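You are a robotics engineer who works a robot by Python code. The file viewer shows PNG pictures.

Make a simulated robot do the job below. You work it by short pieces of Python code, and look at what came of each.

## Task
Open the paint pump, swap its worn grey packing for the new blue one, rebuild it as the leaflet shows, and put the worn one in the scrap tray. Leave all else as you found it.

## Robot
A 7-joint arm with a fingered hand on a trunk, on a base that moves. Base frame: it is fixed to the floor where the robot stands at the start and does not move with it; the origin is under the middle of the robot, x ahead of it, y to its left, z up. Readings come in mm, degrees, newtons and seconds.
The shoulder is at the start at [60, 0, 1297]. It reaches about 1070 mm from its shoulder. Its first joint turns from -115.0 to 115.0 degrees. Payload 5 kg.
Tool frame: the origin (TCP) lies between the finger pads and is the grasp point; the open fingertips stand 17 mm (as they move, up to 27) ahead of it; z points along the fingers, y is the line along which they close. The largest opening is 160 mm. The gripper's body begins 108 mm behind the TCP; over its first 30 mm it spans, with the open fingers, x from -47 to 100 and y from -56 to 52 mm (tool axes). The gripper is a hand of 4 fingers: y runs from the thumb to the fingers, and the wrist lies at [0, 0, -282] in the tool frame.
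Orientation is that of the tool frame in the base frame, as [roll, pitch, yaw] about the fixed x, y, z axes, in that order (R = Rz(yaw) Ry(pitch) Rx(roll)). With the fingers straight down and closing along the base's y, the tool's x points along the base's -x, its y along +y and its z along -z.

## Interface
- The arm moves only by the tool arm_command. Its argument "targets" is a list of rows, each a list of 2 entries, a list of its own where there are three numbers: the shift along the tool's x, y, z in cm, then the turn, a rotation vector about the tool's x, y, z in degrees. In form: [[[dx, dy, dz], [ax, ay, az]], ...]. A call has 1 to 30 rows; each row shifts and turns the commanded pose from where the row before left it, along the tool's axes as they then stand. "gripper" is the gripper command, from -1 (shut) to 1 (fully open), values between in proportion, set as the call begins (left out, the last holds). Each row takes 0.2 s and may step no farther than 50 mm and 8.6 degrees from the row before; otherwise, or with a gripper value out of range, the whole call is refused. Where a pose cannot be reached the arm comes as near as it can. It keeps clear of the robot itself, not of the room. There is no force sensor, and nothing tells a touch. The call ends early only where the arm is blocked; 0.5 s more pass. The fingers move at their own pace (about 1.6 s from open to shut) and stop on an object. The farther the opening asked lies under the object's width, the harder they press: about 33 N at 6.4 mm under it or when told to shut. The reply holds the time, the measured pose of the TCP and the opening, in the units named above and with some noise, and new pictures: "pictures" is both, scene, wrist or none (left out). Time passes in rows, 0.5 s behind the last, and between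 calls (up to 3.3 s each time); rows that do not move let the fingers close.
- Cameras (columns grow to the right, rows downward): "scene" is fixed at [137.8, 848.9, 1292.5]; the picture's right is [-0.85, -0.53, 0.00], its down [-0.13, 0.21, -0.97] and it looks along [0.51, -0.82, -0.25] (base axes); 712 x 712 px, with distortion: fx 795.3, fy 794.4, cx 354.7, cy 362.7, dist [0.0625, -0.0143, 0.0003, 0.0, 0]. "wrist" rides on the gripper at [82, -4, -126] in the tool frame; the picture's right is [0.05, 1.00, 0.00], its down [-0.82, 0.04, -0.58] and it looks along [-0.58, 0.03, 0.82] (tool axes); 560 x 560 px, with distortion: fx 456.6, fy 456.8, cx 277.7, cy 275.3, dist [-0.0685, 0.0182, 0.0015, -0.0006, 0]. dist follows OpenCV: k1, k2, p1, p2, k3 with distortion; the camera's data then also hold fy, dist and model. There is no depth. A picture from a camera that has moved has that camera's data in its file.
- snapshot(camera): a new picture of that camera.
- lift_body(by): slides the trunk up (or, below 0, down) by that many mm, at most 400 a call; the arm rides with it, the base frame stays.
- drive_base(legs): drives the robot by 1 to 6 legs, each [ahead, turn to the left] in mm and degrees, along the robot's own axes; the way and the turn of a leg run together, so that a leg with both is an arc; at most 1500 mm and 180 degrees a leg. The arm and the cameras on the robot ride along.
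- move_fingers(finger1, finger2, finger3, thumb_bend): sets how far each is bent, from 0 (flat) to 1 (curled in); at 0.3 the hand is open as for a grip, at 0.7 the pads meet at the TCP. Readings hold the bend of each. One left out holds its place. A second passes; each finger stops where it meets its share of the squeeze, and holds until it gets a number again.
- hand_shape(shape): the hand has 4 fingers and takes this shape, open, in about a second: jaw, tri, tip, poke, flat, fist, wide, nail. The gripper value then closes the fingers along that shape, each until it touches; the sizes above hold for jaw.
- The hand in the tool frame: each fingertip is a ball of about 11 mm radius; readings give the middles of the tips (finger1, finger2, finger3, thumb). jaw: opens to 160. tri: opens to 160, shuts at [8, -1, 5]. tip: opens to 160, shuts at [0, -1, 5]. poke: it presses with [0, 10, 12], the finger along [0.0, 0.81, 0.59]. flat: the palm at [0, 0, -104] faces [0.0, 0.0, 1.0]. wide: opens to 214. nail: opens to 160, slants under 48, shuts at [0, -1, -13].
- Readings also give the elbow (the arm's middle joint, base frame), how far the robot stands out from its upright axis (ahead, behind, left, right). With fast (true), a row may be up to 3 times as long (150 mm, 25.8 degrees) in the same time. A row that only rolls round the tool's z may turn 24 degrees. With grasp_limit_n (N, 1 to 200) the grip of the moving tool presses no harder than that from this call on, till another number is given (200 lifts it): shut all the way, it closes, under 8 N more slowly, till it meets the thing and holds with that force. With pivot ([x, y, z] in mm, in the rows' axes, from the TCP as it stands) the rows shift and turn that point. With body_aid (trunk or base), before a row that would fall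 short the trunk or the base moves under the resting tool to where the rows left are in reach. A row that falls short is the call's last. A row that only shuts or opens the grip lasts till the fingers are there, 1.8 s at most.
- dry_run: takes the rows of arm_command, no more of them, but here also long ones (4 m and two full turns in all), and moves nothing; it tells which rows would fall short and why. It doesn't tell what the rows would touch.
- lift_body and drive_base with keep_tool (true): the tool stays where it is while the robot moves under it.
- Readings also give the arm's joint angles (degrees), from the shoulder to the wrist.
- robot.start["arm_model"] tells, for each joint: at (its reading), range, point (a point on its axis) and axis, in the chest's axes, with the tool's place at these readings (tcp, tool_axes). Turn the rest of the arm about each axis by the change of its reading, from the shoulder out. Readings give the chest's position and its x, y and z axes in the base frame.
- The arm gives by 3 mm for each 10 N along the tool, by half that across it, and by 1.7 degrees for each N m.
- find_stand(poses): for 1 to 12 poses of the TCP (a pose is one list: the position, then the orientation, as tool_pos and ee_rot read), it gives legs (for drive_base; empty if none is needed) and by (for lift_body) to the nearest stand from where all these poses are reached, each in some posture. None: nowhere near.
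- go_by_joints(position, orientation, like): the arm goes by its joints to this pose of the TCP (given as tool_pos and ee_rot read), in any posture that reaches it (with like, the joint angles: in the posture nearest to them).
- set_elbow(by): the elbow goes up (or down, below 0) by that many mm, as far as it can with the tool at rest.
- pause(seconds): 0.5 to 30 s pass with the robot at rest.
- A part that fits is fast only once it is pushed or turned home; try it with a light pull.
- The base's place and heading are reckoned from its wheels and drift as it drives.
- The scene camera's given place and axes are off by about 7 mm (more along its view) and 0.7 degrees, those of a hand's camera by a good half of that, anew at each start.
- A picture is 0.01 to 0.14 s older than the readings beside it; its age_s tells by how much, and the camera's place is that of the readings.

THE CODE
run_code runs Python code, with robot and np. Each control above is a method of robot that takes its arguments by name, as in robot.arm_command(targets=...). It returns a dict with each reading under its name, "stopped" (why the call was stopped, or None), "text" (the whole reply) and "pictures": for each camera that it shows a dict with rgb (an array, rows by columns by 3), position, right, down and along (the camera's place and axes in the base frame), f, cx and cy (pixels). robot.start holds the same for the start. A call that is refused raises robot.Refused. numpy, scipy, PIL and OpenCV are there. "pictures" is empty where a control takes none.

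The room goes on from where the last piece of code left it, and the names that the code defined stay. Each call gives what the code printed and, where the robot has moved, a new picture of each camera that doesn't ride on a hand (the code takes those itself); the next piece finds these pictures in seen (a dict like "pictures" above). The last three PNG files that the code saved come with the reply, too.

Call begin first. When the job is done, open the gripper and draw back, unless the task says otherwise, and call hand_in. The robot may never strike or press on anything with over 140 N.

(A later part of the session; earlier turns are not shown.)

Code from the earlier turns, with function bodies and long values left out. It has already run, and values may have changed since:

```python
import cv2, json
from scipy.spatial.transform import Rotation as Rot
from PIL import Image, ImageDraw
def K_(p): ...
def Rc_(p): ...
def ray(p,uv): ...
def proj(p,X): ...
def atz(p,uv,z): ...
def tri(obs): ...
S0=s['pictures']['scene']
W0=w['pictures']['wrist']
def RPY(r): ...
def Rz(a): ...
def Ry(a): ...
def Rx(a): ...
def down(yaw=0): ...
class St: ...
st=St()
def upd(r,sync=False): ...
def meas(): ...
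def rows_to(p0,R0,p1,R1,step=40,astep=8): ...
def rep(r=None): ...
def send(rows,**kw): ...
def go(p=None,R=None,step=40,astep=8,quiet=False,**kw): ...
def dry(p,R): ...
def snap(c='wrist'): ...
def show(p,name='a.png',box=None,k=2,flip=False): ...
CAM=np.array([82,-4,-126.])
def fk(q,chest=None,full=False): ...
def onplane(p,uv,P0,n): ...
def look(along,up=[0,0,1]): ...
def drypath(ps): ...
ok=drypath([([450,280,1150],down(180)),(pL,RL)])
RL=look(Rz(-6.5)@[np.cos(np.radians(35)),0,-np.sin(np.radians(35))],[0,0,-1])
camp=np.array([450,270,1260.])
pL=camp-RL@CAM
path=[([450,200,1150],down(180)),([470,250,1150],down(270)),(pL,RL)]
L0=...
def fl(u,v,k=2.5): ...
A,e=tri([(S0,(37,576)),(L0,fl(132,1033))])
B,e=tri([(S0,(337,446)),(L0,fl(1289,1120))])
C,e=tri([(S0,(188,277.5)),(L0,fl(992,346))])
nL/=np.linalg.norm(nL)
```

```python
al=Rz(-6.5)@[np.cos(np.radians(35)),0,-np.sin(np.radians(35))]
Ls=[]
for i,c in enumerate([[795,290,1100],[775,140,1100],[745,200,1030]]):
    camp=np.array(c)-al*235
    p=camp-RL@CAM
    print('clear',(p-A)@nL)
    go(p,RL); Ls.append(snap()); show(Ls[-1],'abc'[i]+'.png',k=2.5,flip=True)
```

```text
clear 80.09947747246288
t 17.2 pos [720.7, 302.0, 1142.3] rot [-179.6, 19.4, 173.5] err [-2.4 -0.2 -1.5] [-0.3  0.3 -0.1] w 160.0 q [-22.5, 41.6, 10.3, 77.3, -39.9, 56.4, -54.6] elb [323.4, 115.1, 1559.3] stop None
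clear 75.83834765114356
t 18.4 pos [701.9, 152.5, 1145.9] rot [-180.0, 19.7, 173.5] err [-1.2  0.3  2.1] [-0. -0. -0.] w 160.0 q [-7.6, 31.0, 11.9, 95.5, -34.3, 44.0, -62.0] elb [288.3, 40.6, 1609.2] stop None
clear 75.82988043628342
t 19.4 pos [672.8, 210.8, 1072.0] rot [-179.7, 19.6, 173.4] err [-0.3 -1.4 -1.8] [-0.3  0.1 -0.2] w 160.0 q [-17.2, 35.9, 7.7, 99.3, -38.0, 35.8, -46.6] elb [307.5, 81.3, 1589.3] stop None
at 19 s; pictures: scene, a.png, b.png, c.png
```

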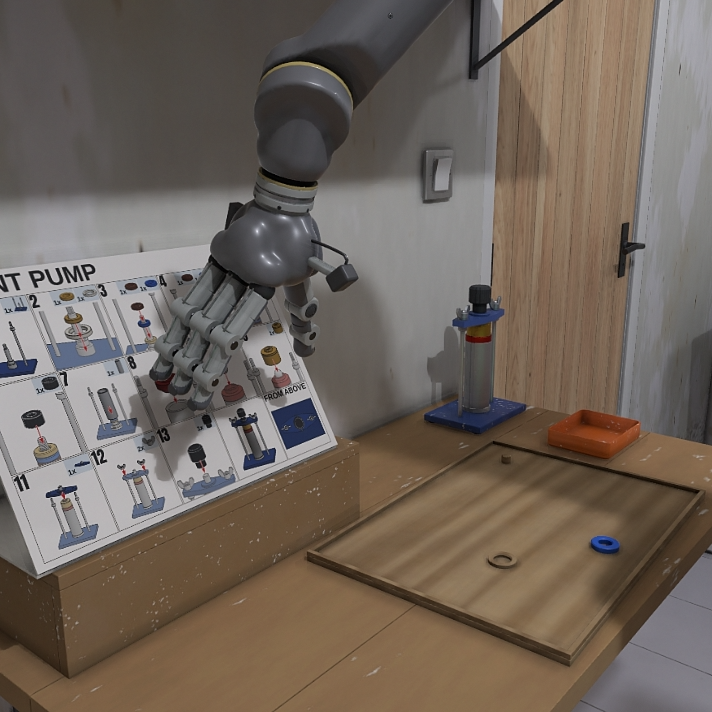

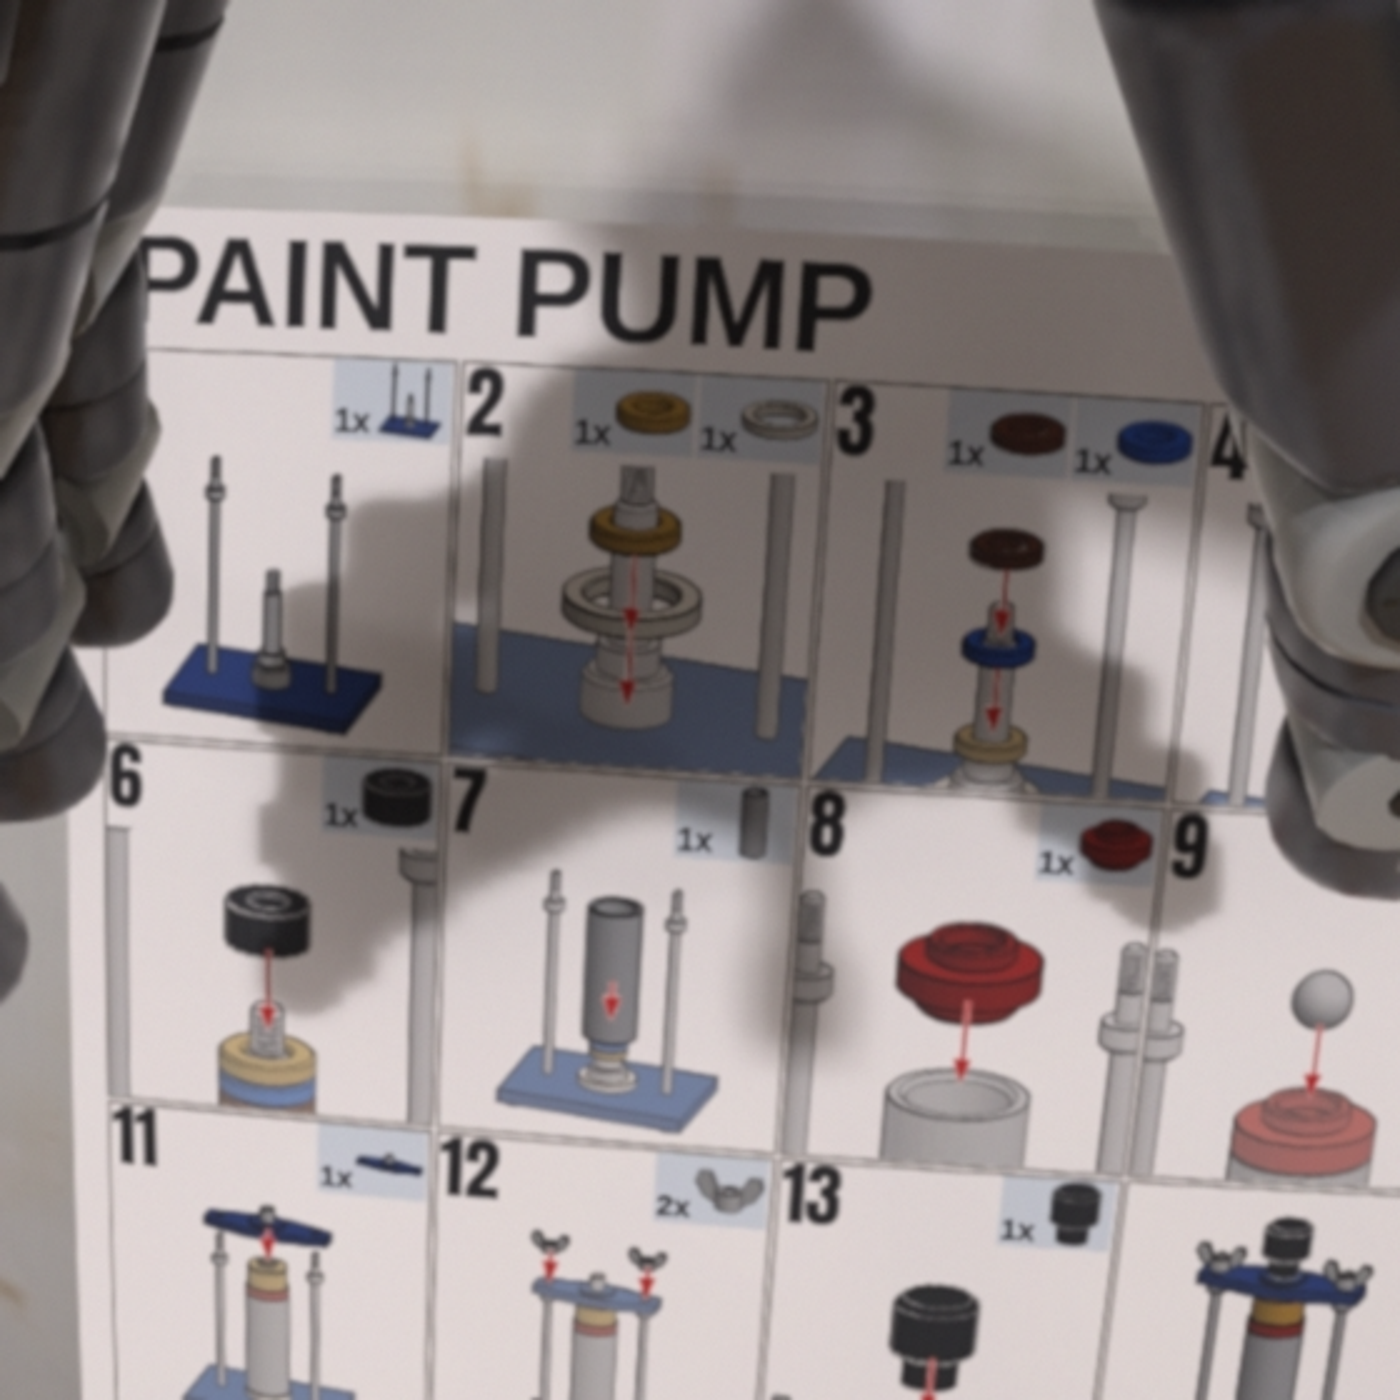

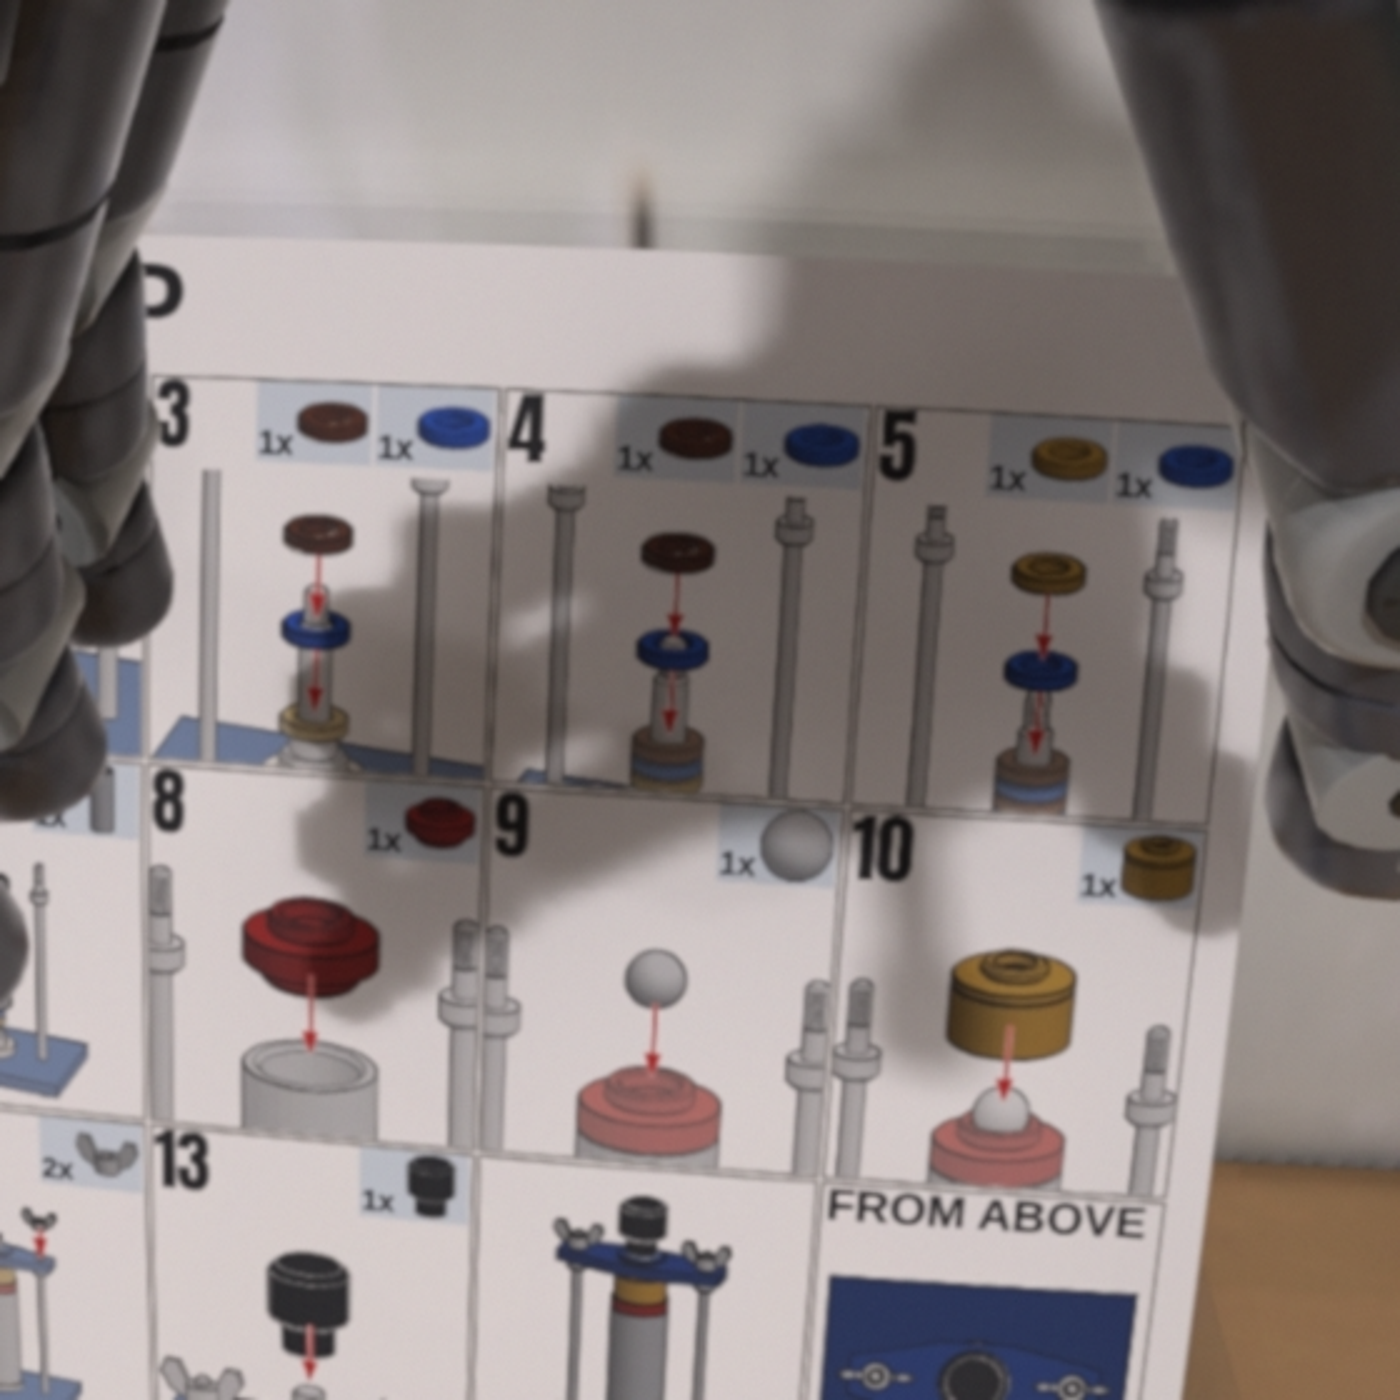

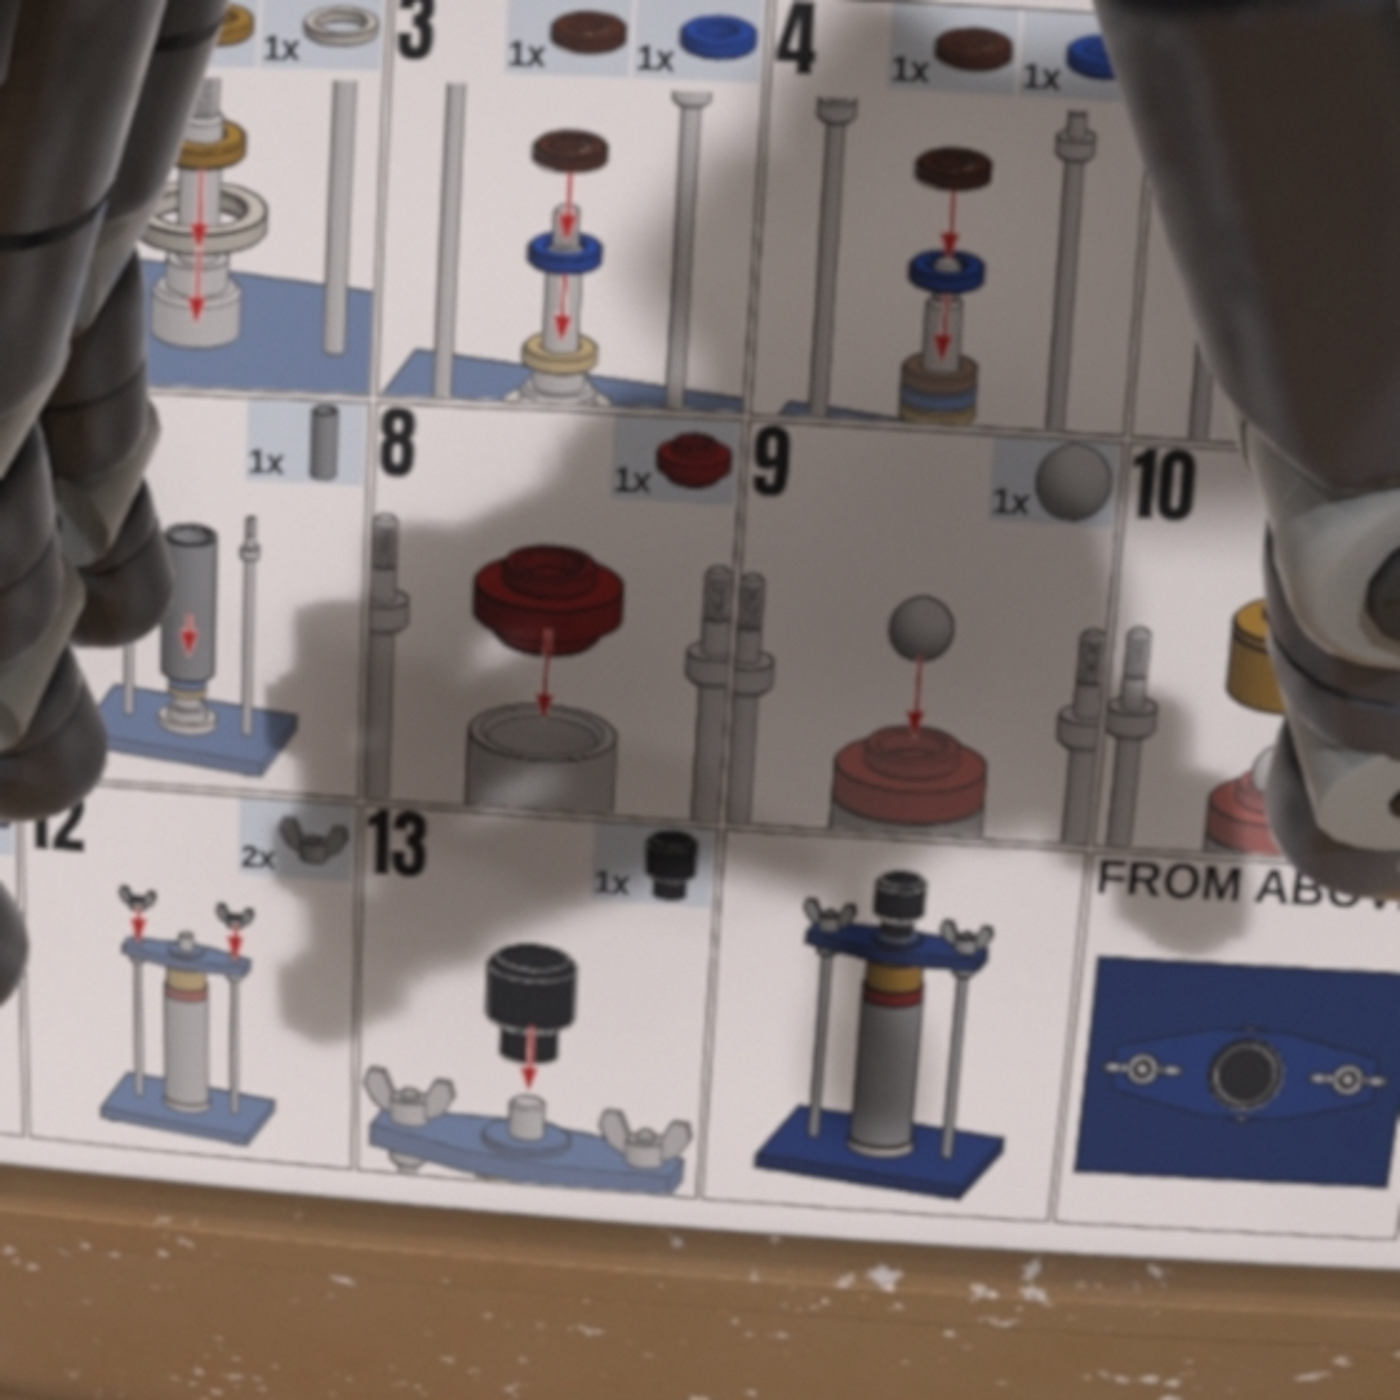

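```python
go([500,200,1150],down(-6.5))
go([450,100,1150],down(-90))
go([330,-300,1100],down(-200))
F0=snap();show(F0,'a.png',k=2)
print(st.last['text'])
```

```text
t 20.8 pos [499.3, 197.7, 1149.2] rot [-179.9, 0.5, 173.6] err [-0.7 -2.3 -0.8] [-0.2 -0.5  0.1] w 160.0 q [-7.0, 18.5, 20.2, 112.7, -24.1, 58.1, -67.4] elb [217.9, 33.7, 1651.6] stop None
t 23.5 pos [449.4, 100.1, 1148.8] rot [-179.7, -0.3, 90.0] err [-0.6  0.1 -1.2] [0.3 0.3 0. ] w 160.0 q [-8.2, 7.9, 6.3, 125.9, -15.3, 54.2, 0.8] elb [149.9, 17.6, 1674.5] stop None
t 26.8 pos [330.6, -300.2, 1098.2] rot [179.9, 0.1, -20.0] err [ 0.6 -0.2 -1.8] [-0.1  0.1  0. ] w 160.0 q [23.5, 14.9, -26.8, 128.0, -1.5, 45.6, 40.8] elb [178.9, -70.5, 1663.0] stop None
time: 26.8
tool_pos: [330.6, -300.2, 1098.2]
ee_rot: [179.9, 0.1, -20.0]
width: 160.0
shape: jaw
bend: [0.3, 0.3, 0.3, 0.3]
fingertips: [[29.8, 90.7, 5.8], [0.5, 90.6, 5.8], [-30.5, 89.7, 5.8], [0.0, -92.3, 4.7]]
joint angles: [23.5, 14.9, -26.8, 128.0, -1.5, 45.6, 40.8]
elbow: [178.9, -70.5, 1663.0]
joints allow a turn about the tool's z of: [250.0, -230.0]
trunk travel left (down, up): [-906.0, 84.0]
robot x, y, heading: [1.5, 1.3, -0.1]
stands out: [436.0, 302.0, 345.0, 411.0]
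chest position: [0.6, -0.2, 1296.3]
chest axes: [[1.0, 0.0, -0.0002], [0.0, 1.0, 0.0001], [0.0002, -0.0001, 1.0]]
at 27 s; pictures: scene, a.png
```

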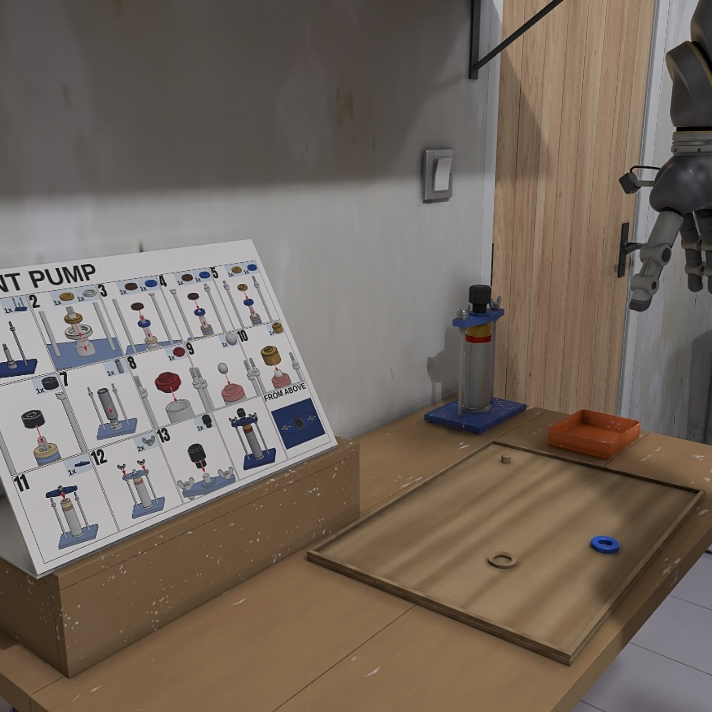

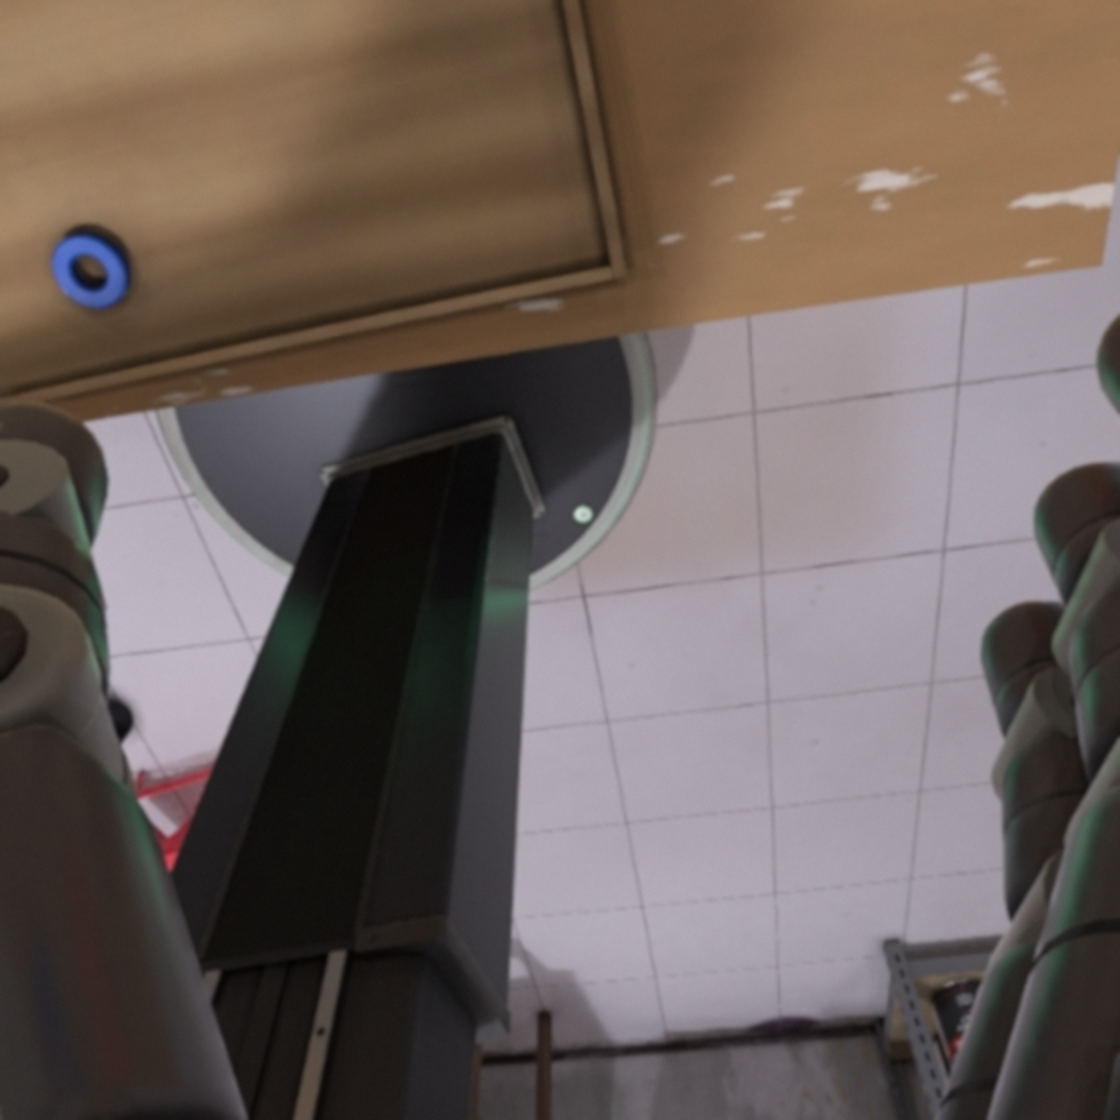

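```python
for z in [0,100,200,300,400,500]: print(z,atz(W0,(458,103),z),atz(W0,(559,115),z))
path=[([200,-430,1100],down(90)),([50,-480,1050],down(20))]
if drypath(path):
    for p,R in path: go(p,R)
    F1=snap();show(F1,'a.png',k=2,flip=True)
```

```text
0 [370.2  57.6   0. ] [381.1 365.3   0. ]
100 [347.1  17.7 100. ] [357.1 302.  100. ]
200 [323.9 -22.3 200. ] [333.2 238.7 200. ]
300 [300.7 -62.3 300. ] [309.2 175.4 300. ]
400 [ 277.6 -102.2  400. ] [285.2 112.1 400. ]
500 [ 254.4 -142.2  500. ] [261.2  48.8 500. ]
every row is in reach

t 29.0 pos [200.0, -431.1, 1099.3] rot [-180.0, 0.2, -90.2] err [ 0.  -1.1 -0.7] [ 0.2 -0.  -0.2] w 160.0 q [34.0, 25.0, -44.1, 119.5, 10.9, 52.5, 72.9] elb [204.9, -130.2, 1633.1] stop None
t 31.1 pos [51.0, -481.4, 1048.7] rot [-179.8, 0.3, -160.3] err [ 1.  -1.4 -1.3] [-0.1 -0.4 -0.3] w 160.0 q [46.3, 41.8, -55.9, 115.7, 32.4, 57.0, 105.4] elb [226.0, -221.3, 1571.1] stop None
at 31 s; pictures: scene, a.png
```

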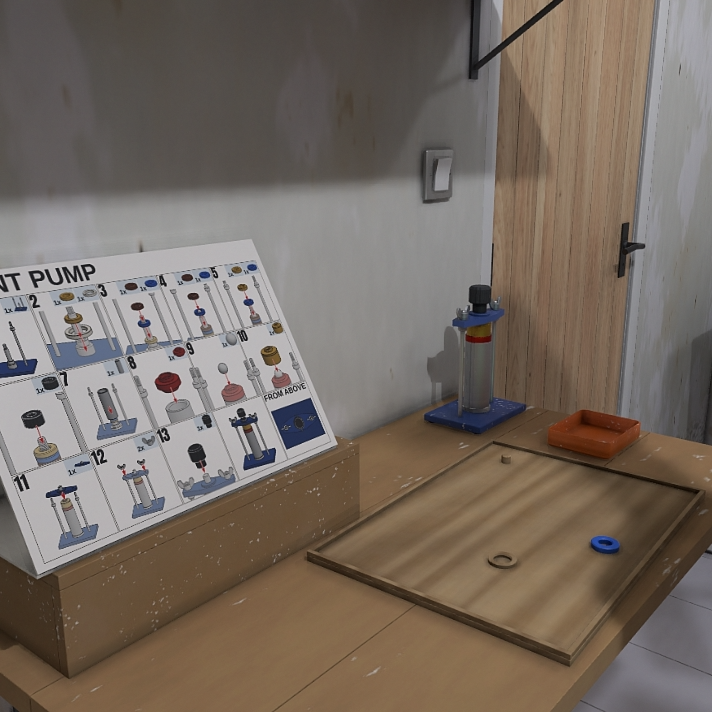

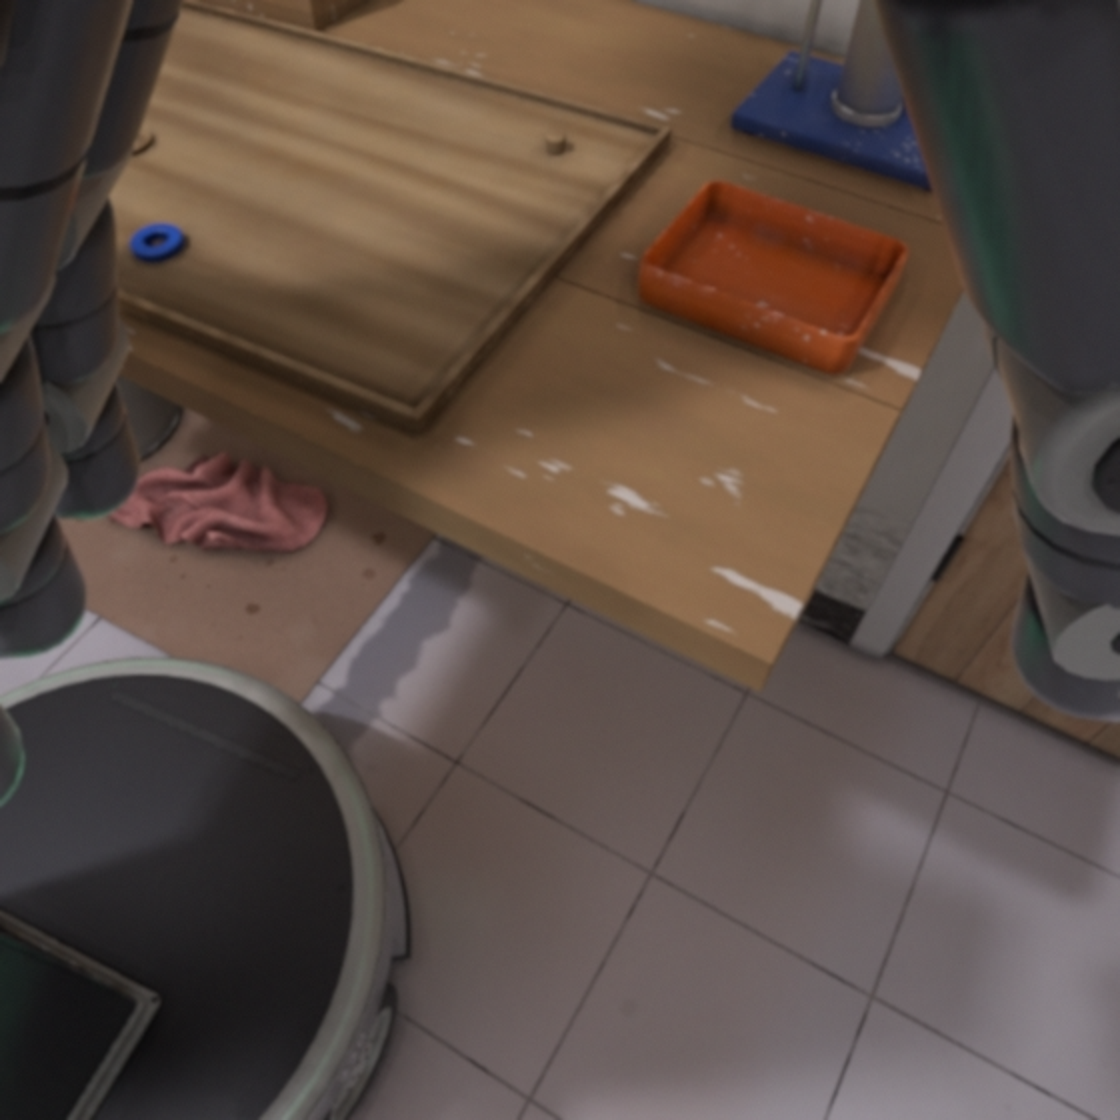

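```python
print(atz(F0,(70,390),0),atz(F0,(60,360),0),atz(F0,(90,430),0))
go([200,-430,1120],down(90)); go([380,-100,1150],down(170))
r=upd(robot.drive_base(legs=[[-130,0],[0,-96.5],[235,0],[0,90],[125,0]]),True);print(r['text'])
```

```text
[-721.4  909.3    0. ] [-558.   850.2    0. ] [-980.3  971.8    0. ]
t 33.4 pos [199.0, -429.7, 1118.9] rot [179.9, -0.2, -89.6] err [-1.   0.3 -1.1] [-0.2  0.1  0.4] w 160.0 q [30.2, 23.3, -48.2, 119.2, 8.8, 54.9, 72.8] elb [198.5, -116.3, 1641.9] stop None
t 35.9 pos [381.1, -101.1, 1149.0] rot [179.6, -0.1, -9.7] err [ 1.1 -1.1 -1. ] [-0.4 -0.   0.3] w 160.0 q [-8.2, -0.9, -25.2, 136.5, -14.7, 51.6, 70.0] elb [94.0, -13.3, 1682.2] stop None
time: 47.9
tool_pos: [324.9, -390.0, 1150.0]
ee_rot: [-180.0, -0.1, -16.5]
width: 160.0
shape: jaw
bend: [0.3, 0.3, 0.3, 0.3]
fingertips: [[29.8, 90.7, 5.8], [0.5, 90.6, 5.8], [-30.5, 89.7, 5.8], [0.0, -92.3, 4.7]]
joint angles: [-8.0, -1.0, -25.3, 136.5, -14.2, 51.7, 69.5]
elbow: [48.8, -268.9, 1684.8]
trunk travel left (down, up): [-906.0, 84.0]
robot x, y, heading: [-42.8, -249.4, -6.8]
stands out: [488.0, 302.0, 345.0, 345.0]
chest position: [-42.5, -246.4, 1297.5]
chest axes: [[0.9935, -0.1143, 0.0003], [0.1143, 0.9935, 0.0], [-0.0003, 0.0001, 1.0]]
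at 48 s; pictures: scene
```

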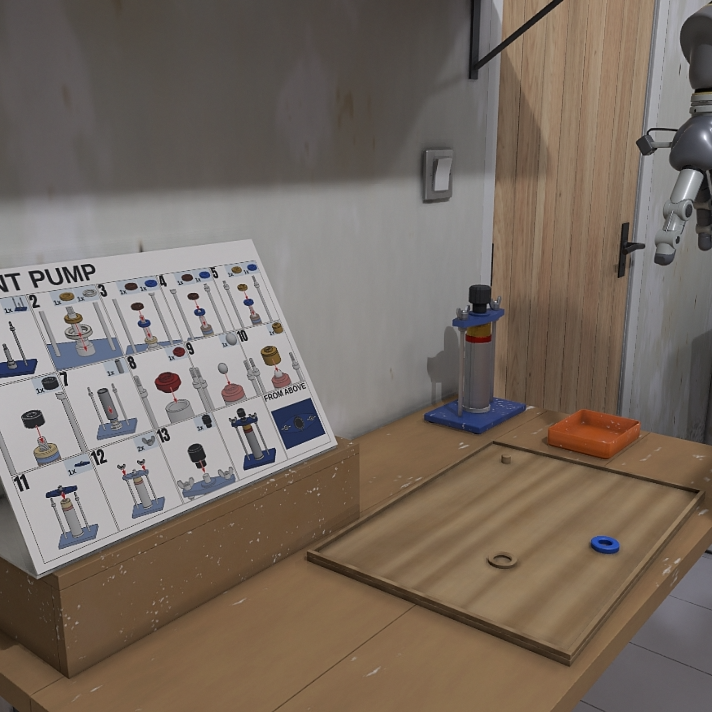

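```python
import time
r=upd(robot.drive_base(legs=[[40,0]]),True);print(r['text'])
t0=time.time()
P=[];E=[];Q=[];Cc=[]
for i in range(10):
    r=upd(robot.pause(seconds=0.5));P.append(r['tool_pos']);E.append(Rot.from_matrix(RPY(r['ee_rot'])@st.R.T).as_rotvec(degrees=True));Q.append(fk(r['joint angles'])[0]);Cc.append(snap()['position'])
np.set_printoptions(precision=2, suppress=True)
print(np.mean(P,0),np.std(P,0),np.mean(E,0),np.std(E,0),np.mean(Q,0),np.std(Q,0),np.std(Cc,0),time.time()-t0)
print(np.array(P));print(np.array(Cc))
```

```text
time: 49.3
tool_pos: [363.5, -396.4, 1148.9]
ee_rot: [-180.0, -0.2, -16.5]
width: 160.0
shape: jaw
bend: [0.3, 0.3, 0.3, 0.3]
fingertips: [[29.8, 90.7, 5.8], [0.5, 90.6, 5.8], [-30.5, 89.7, 5.8], [0.0, -92.3, 4.7]]
joint angles: [-8.0, -1.0, -25.3, 136.5, -14.2, 51.7, 69.5]
elbow: [86.1, -274.9, 1682.6]
trunk travel left (down, up): [-906.0, 84.0]
robot x, y, heading: [-1.9, -250.3, -6.8]
stands out: [488.0, 302.0, 345.0, 345.0]
chest position: [-3.9, -252.4, 1297.0]
chest axes: [[0.9934, -0.1143, 0.0006], [0.1143, 0.9934, 0.0], [-0.0006, 0.0001, 1.0]]
[ 364.81 -395.39 1149.58] [0.03 0.03 0.04] [ 0.03  0.1  -0.  ] [0. 0. 0.] [ 365.27 -395.45 1149.35] [0.03 0.   0.02] [0.07 0.03 0.05] 17.003588438034058
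[[ 364.9 -395.4 1149.5]
 [ 364.8 -395.4 1149.5]
 [ 364.8 -395.4 1149.6]
 [ 364.8 -395.4 1149.6]
 [ 364.8 -395.4 1149.6]
 [ 364.8 -395.4 1149.6]
 [ 364.8 -395.4 1149.6]
 [ 364.8 -395.4 1149.6]
 [ 364.8 -395.4 1149.6]
 [ 364.8 -395.3 1149.6]]
[[ 444.2 -416.4 1274. ]
 [ 444.1 -416.3 1274. ]
 [ 444.  -416.3 1274.1]
 [ 444.  -416.3 1274.1]
 [ 444.  -416.3 1274. ]
 [ 444.1 -416.3 1274.1]
 [ 444.1 -416.3 1274.1]
 [ 444.  -416.3 1274.1]
 [ 444.1 -416.3 1274.1]
 [ 444.  -416.3 1274. ]]
at 54 s; pictures: scene
```

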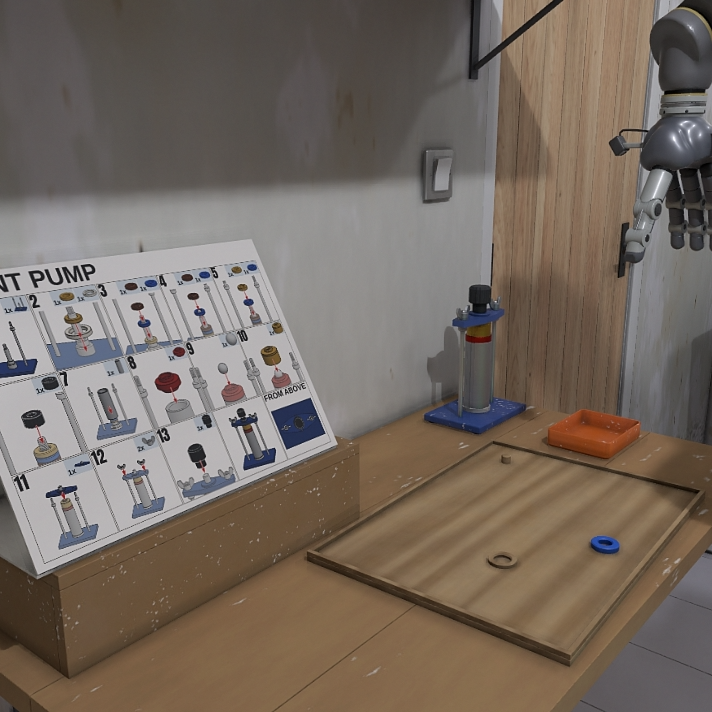

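```python
upd(st.last,True)
def gray(p): return cv2.cvtColor(p['rgb'],cv2.COLOR_RGB2GRAY).astype(np.float32)
ref=snap()
def shift(a,b,box=(300,20,560,180)):
    x0,y0,x1,y1=box;W=np.eye(2,3,dtype=np.float32)
    _,W=cv2.findTransformECC(gray(a)[y0:y1,x0:x1],gray(b)[y0:y1,x0:x1],W,cv2.MOTION_TRANSLATION,(3,100,1e-6));return W[:,2]
show(ref,'a.png',k=1)
for i in range(6):
    d=[[1,0,0],[0,1,0],[0,0,-1],[-1,0,0],[0,-1,0],[0,0,0]][i];d=np.array(d,float)
    r=upd(robot.arm_command(targets=[[list(d),[0,0,0]],[list(-d),[0,0,0]]]))
    a=np.array(r['tool_pos']);e0=r['ee_rot']
    r=upd(robot.pause(seconds=0.5));b=np.array(r['tool_pos']);p=snap()
    print(a,b,e0,r['ee_rot'],fk(r['joint angles'])[0],r['chest position'],shift(ref,p,(100,20,500,140)))
```

```text
[ 364.6 -395.7 1150. ] [ 364.8 -395.7 1149.9] [-180.0, -0.2, -16.5] [-180.0, -0.1, -16.5] [ 364.8  -396.04 1149.24] [-1.9, -251.6, 1296.8] [-0.4  -0.02]
[ 364.8 -395.8 1149.8] [ 365.2 -396.9 1148.2] [179.9, -0.1, -16.5] [-180.0, -0.1, -16.5] [ 364.92 -396.17 1149.35] [-2.3, -251.8, 1296.8] [-0.69  0.12]
[ 364.9 -396.6 1148.5] [ 364.8 -396.5 1148.5] [-180.0, -0.1, -16.5] [-180.0, -0.1, -16.5] [ 364.36 -396.05 1149.4 ] [-2.4, -251.6, 1296.8] [-0.42 -0.26]
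[ 363.5 -397.2 1147.5] [ 362.2 -398.  1148.6] [-180.0, 0.0, -16.6] [-180.0, -0.1, -16.5] [ 364.09 -396.4  1148.87] [-2.4, -251.6, 1296.8] [-0.82 -0.63]
[ 364.5 -396.5 1149. ] [ 364.5 -396.3 1149.1] [-180.0, -0.1, -16.6] [-180.0, -0.1, -16.5] [ 365.36 -396.74 1149.39] [-2.2, -251.4, 1296.8] [-0.57  0.25]
[ 364.4 -396.4 1149.1] [ 364.4 -396.5 1149.1] [-180.0, -0.1, -16.5] [-180.0, -0.1, -16.5] [ 365.38 -396.92 1149.37] [-2.2, -251.6, 1296.8] [-0.69  0.3 ]
at 62 s; pictures: scene, a.png
```

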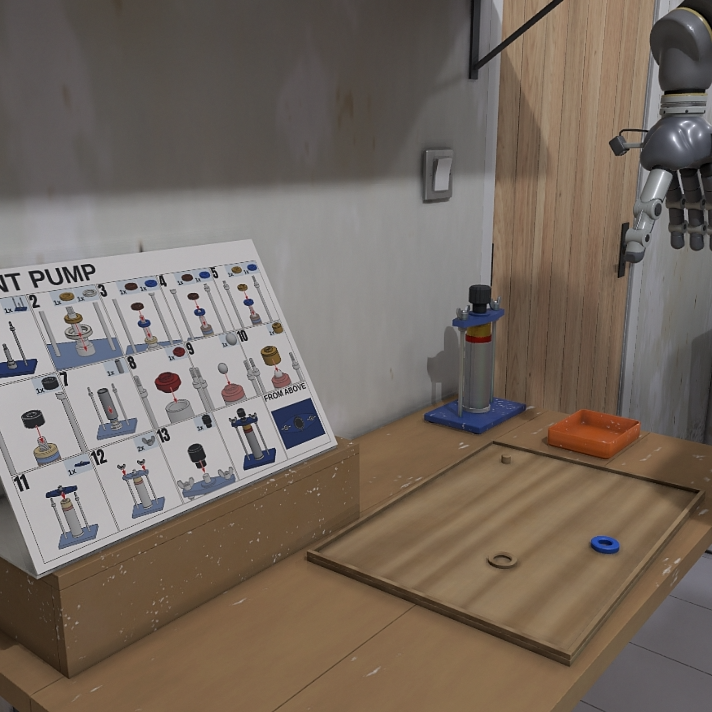

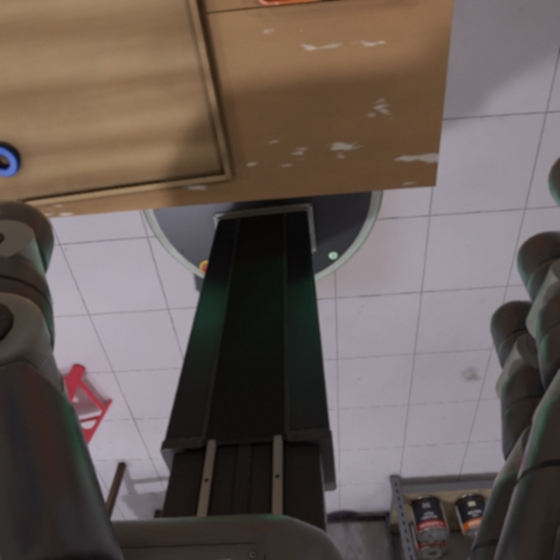

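```python
r=upd(robot.lift_body(by=-120),True);print(r['text'])
LOG=[]
_snap0=snap
def snap(c='wrist'):
    p=dict(robot.snapshot(camera=c)['pictures'][c]);p['cmd']=(st.p.copy(),st.R.copy());p['meas']=meas();p['q']=st.last['joint angles'];p['chest']=st.last['chest position'];p['tips']=st.last['fingertips']
    return p
def aim(target,yaw,tilt=0,dist=260,roll=0):
    # tool pose whose camera axis passes through target at dist
    R=down(yaw)@Ry(tilt)@Rx(roll)
    a=R@np.array([-0.577,0.03,0.8165]);c=np.array(target)-a*dist
    return c-R@CAM,R
CAL=[]
T=[380,-420,825]
views=[(160,0,300,0),(200,15,300,0),(240,0,330,0),(280,20,280,10),(320,0,300,0),(360,15,300,-10)]
path=[aim(T,*v) for v in views]
for p,R in path: print(p)
if drypath(path):
    for p,R in path:
        go(p,R);upd(robot.pause(seconds=0.5));CAL.append(snap())
    Image.fromarray(np.vstack([np.hstack([c['rgb'] for c in CAL[i:i+3]]) for i in (0,3)])).save('a.png')
```

```text
time: 63.9
tool_pos: [364.8, -396.2, 1030.1]
ee_rot: [-180.0, -0.1, -16.5]
width: 160.0
shape: jaw
bend: [0.3, 0.3, 0.3, 0.3]
fingertips: [[29.8, 90.7, 5.8], [0.5, 90.6, 5.8], [-30.5, 89.7, 5.8], [0.0, -92.3, 4.7]]
joint angles: [-7.3, -1.0, -24.6, 136.3, -14.3, 51.9, 69.3]
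elbow: [86.3, -272.7, 1564.8]
trunk travel left (down, up): [-786.0, 204.0]
robot x, y, heading: [-1.9, -250.3, -6.8]
stands out: [490.0, 302.0, 345.0, 345.0]
chest position: [-2.1, -251.9, 1176.9]
chest axes: [[0.9934, -0.1143, -0.0002], [0.1143, 0.9934, 0.0], [0.0002, 0.0, 1.0]]
[ 467.32 -446.46  943.95]
[ 432.05 -395.73  963.48]
[ 429.1  -323.16  968.44]
[ 386.35 -378.33  947.9 ]
[ 307.   -365.27  943.95]
[ 322.1  -445.58  960.89]
would fall short: row 5 (row 5: joint 4 at its end (1 is at the shoulder); short by 10.0 mm and 5.0 degrees; another posture of the arm reaches the last pose; with body_aid the robot looks for a place from which the rows are in reach)
at 64 s; pictures: scene
```

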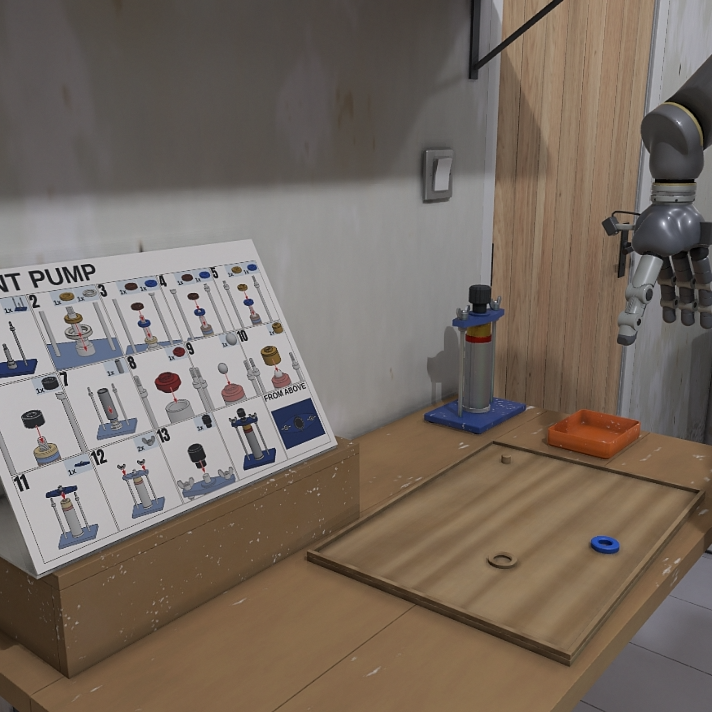

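```python
T=[430,-420,825]
views=[(160,0,310,0),(200,15,300,0),(240,0,330,0),(280,20,290,10),(320,0,310,0),(360,15,300,-10),(340,30,290,0),(270,-10,330,-10),(180,25,300,0),(120,10,310,10),(80,0,320,0),(60,20,300,0)]
path=[aim(T,*v) for v in views]
for p,R in path: print(p)
if drypath(path):
    for p,R in path:
        go(p,R);upd(robot.pause(seconds=0.5));CAL.append(snap())
    Image.fromarray(np.vstack([np.hstack([c['rgb'] for c in CAL[i:i+3]]) for i in (0,3)])).save('a.png')
    Image.fromarray(np.vstack([np.hstack([c['rgb'] for c in CAL[i:i+3]]) for i in (6,9)])).save('b.png')
```

```text
[ 522.84 -448.15  952.12]
[ 482.05 -395.73  963.48]
[ 479.1  -323.16  968.44]
[ 436.99 -375.52  957.47]
[ 352.39 -361.79  952.12]
[ 372.1  -445.58  960.89]
[ 411.   -418.09  963.61]
[ 399.28 -288.88  944.29]
[ 462.29 -415.    971.31]
[ 452.15 -492.08  966.01]
[ 417.69 -522.05  960.28]
[ 411.87 -461.4   967.93]
every row is in reach

t 65.3 pos [523.2, -450.4, 950.9] rot [180.0, 0.2, -19.9] err [ 0.36 -2.25 -1.22] [0.07 0.19 0.1 ] w 160.0 q [-1.7, 29.3, -21.0, 110.9, 2.0, 49.6, 62.3] elb [273.2, -292.6, 1497.0] stop None
t 67.4 pos [482.8, -395.6, 964.0] rot [179.6, -15.0, 20.0] err [0.75 0.13 0.52] [-0.36 -0.13 -0.1 ] w 160.0 q [15.7, 15.3, -2.1, 130.8, 18.4, 29.2, 15.7] elb [185.8, -311.7, 1539.3] stop None
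t 69.5 pos [479.7, -323.7, 967.7] rot [-179.9, 0.1, 60.0] err [ 0.6  -0.54 -0.74] [-0.04  0.14 -0.  ] w 160.0 q [1.4, 17.4, -0.7, 124.2, -11.5, 44.8, 9.5] elb [211.1, -281.3, 1532.5] stop None
t 71.6 pos [435.2, -376.1, 957.8] rot [-170.0, -19.9, 99.7] err [-1.79 -0.58  0.33] [-0.1  -0.02 -0.3 ] w 160.0 q [25.7, 27.7, 8.9, 114.4, -10.9, 68.1, -59.1] elb [239.4, -367.9, 1500.5] stop None
t 73.8 pos [351.1, -362.6, 951.0] rot [-179.8, -0.2, 140.2] err [-1.29 -0.81 -1.12] [-0.03  0.28  0.2 ] w 160.0 q [26.3, 7.1, 13.9, 143.7, -12.3, 34.3, -74.9] elb [135.3, -298.1, 1554.8] stop None
t 76.0 pos [371.5, -446.1, 958.7] rot [169.9, -15.2, -179.9] err [-0.6  -0.52 -2.19] [0.1  0.2  0.07] w 160.0 q [38.3, 23.5, 15.3, 120.2, -23.3, 64.8, -132.2] elb [199.0, -385.9, 1519.3] stop None
t 77.5 pos [411.3, -417.2, 962.8] rot [-179.8, -29.9, 160.0] err [ 0.3   0.89 -0.81] [-0.2  -0.03  0.1 ] w 160.0 q [25.4, 33.3, 11.2, 106.6, -31.4, 83.9, -111.0] elb [267.7, -381.7, 1479.9] stop None
t 80.8 pos [399.9, -289.4, 943.4] rot [170.2, 10.1, 90.2] err [ 0.62 -0.52 -0.89] [-0.1   0.2   0.17] w 160.0 q [-13.2, 7.7, -3.0, 146.7, -38.0, 22.1, 27.2] elb [147.5, -248.2, 1554.3] stop None
t 84.0 pos [461.6, -415.5, 969.7] rot [-179.8, -25.0, -0.2] err [-0.69 -0.5  -1.61] [ 0.18 -0.   -0.12] w 160.0 q [32.1, 9.7, 10.2, 141.7, 53.2, 14.1, 3.4] elb [140.3, -318.4, 1547.9] stop None
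t 86.6 pos [450.0, -492.6, 965.0] rot [-169.9, -9.7, -60.2] err [-2.15 -0.52 -1.01] [ 0.31  0.06 -0.18] w 160.0 q [3.8, 16.3, -25.2, 130.5, 22.4, 27.9, 82.5] elb [192.7, -299.2, 1538.0] stop None
t 88.7 pos [418.6, -522.8, 960.5] rot [179.8, 0.0, -100.1] err [ 0.91 -0.75  0.22] [ 0.03  0.2  -0.1 ] w 160.0 q [-6.6, 26.0, -41.6, 121.1, 12.8, 48.9, 119.0] elb [252.4, -284.3, 1511.2] stop None
t 90.4 pos [410.8, -462.5, 968.3] rot [-179.7, -20.1, -120.3] err [-1.07 -1.1   0.37] [-0.23 -0.19 -0.2 ] w 160.0 q [-43.7, 34.2, -62.8, 126.3, 3.3, 47.0, 164.1] elb [263.2, -146.3, 1485.7] stop None
at 91 s; pictures: scene, a.png, b.png
```

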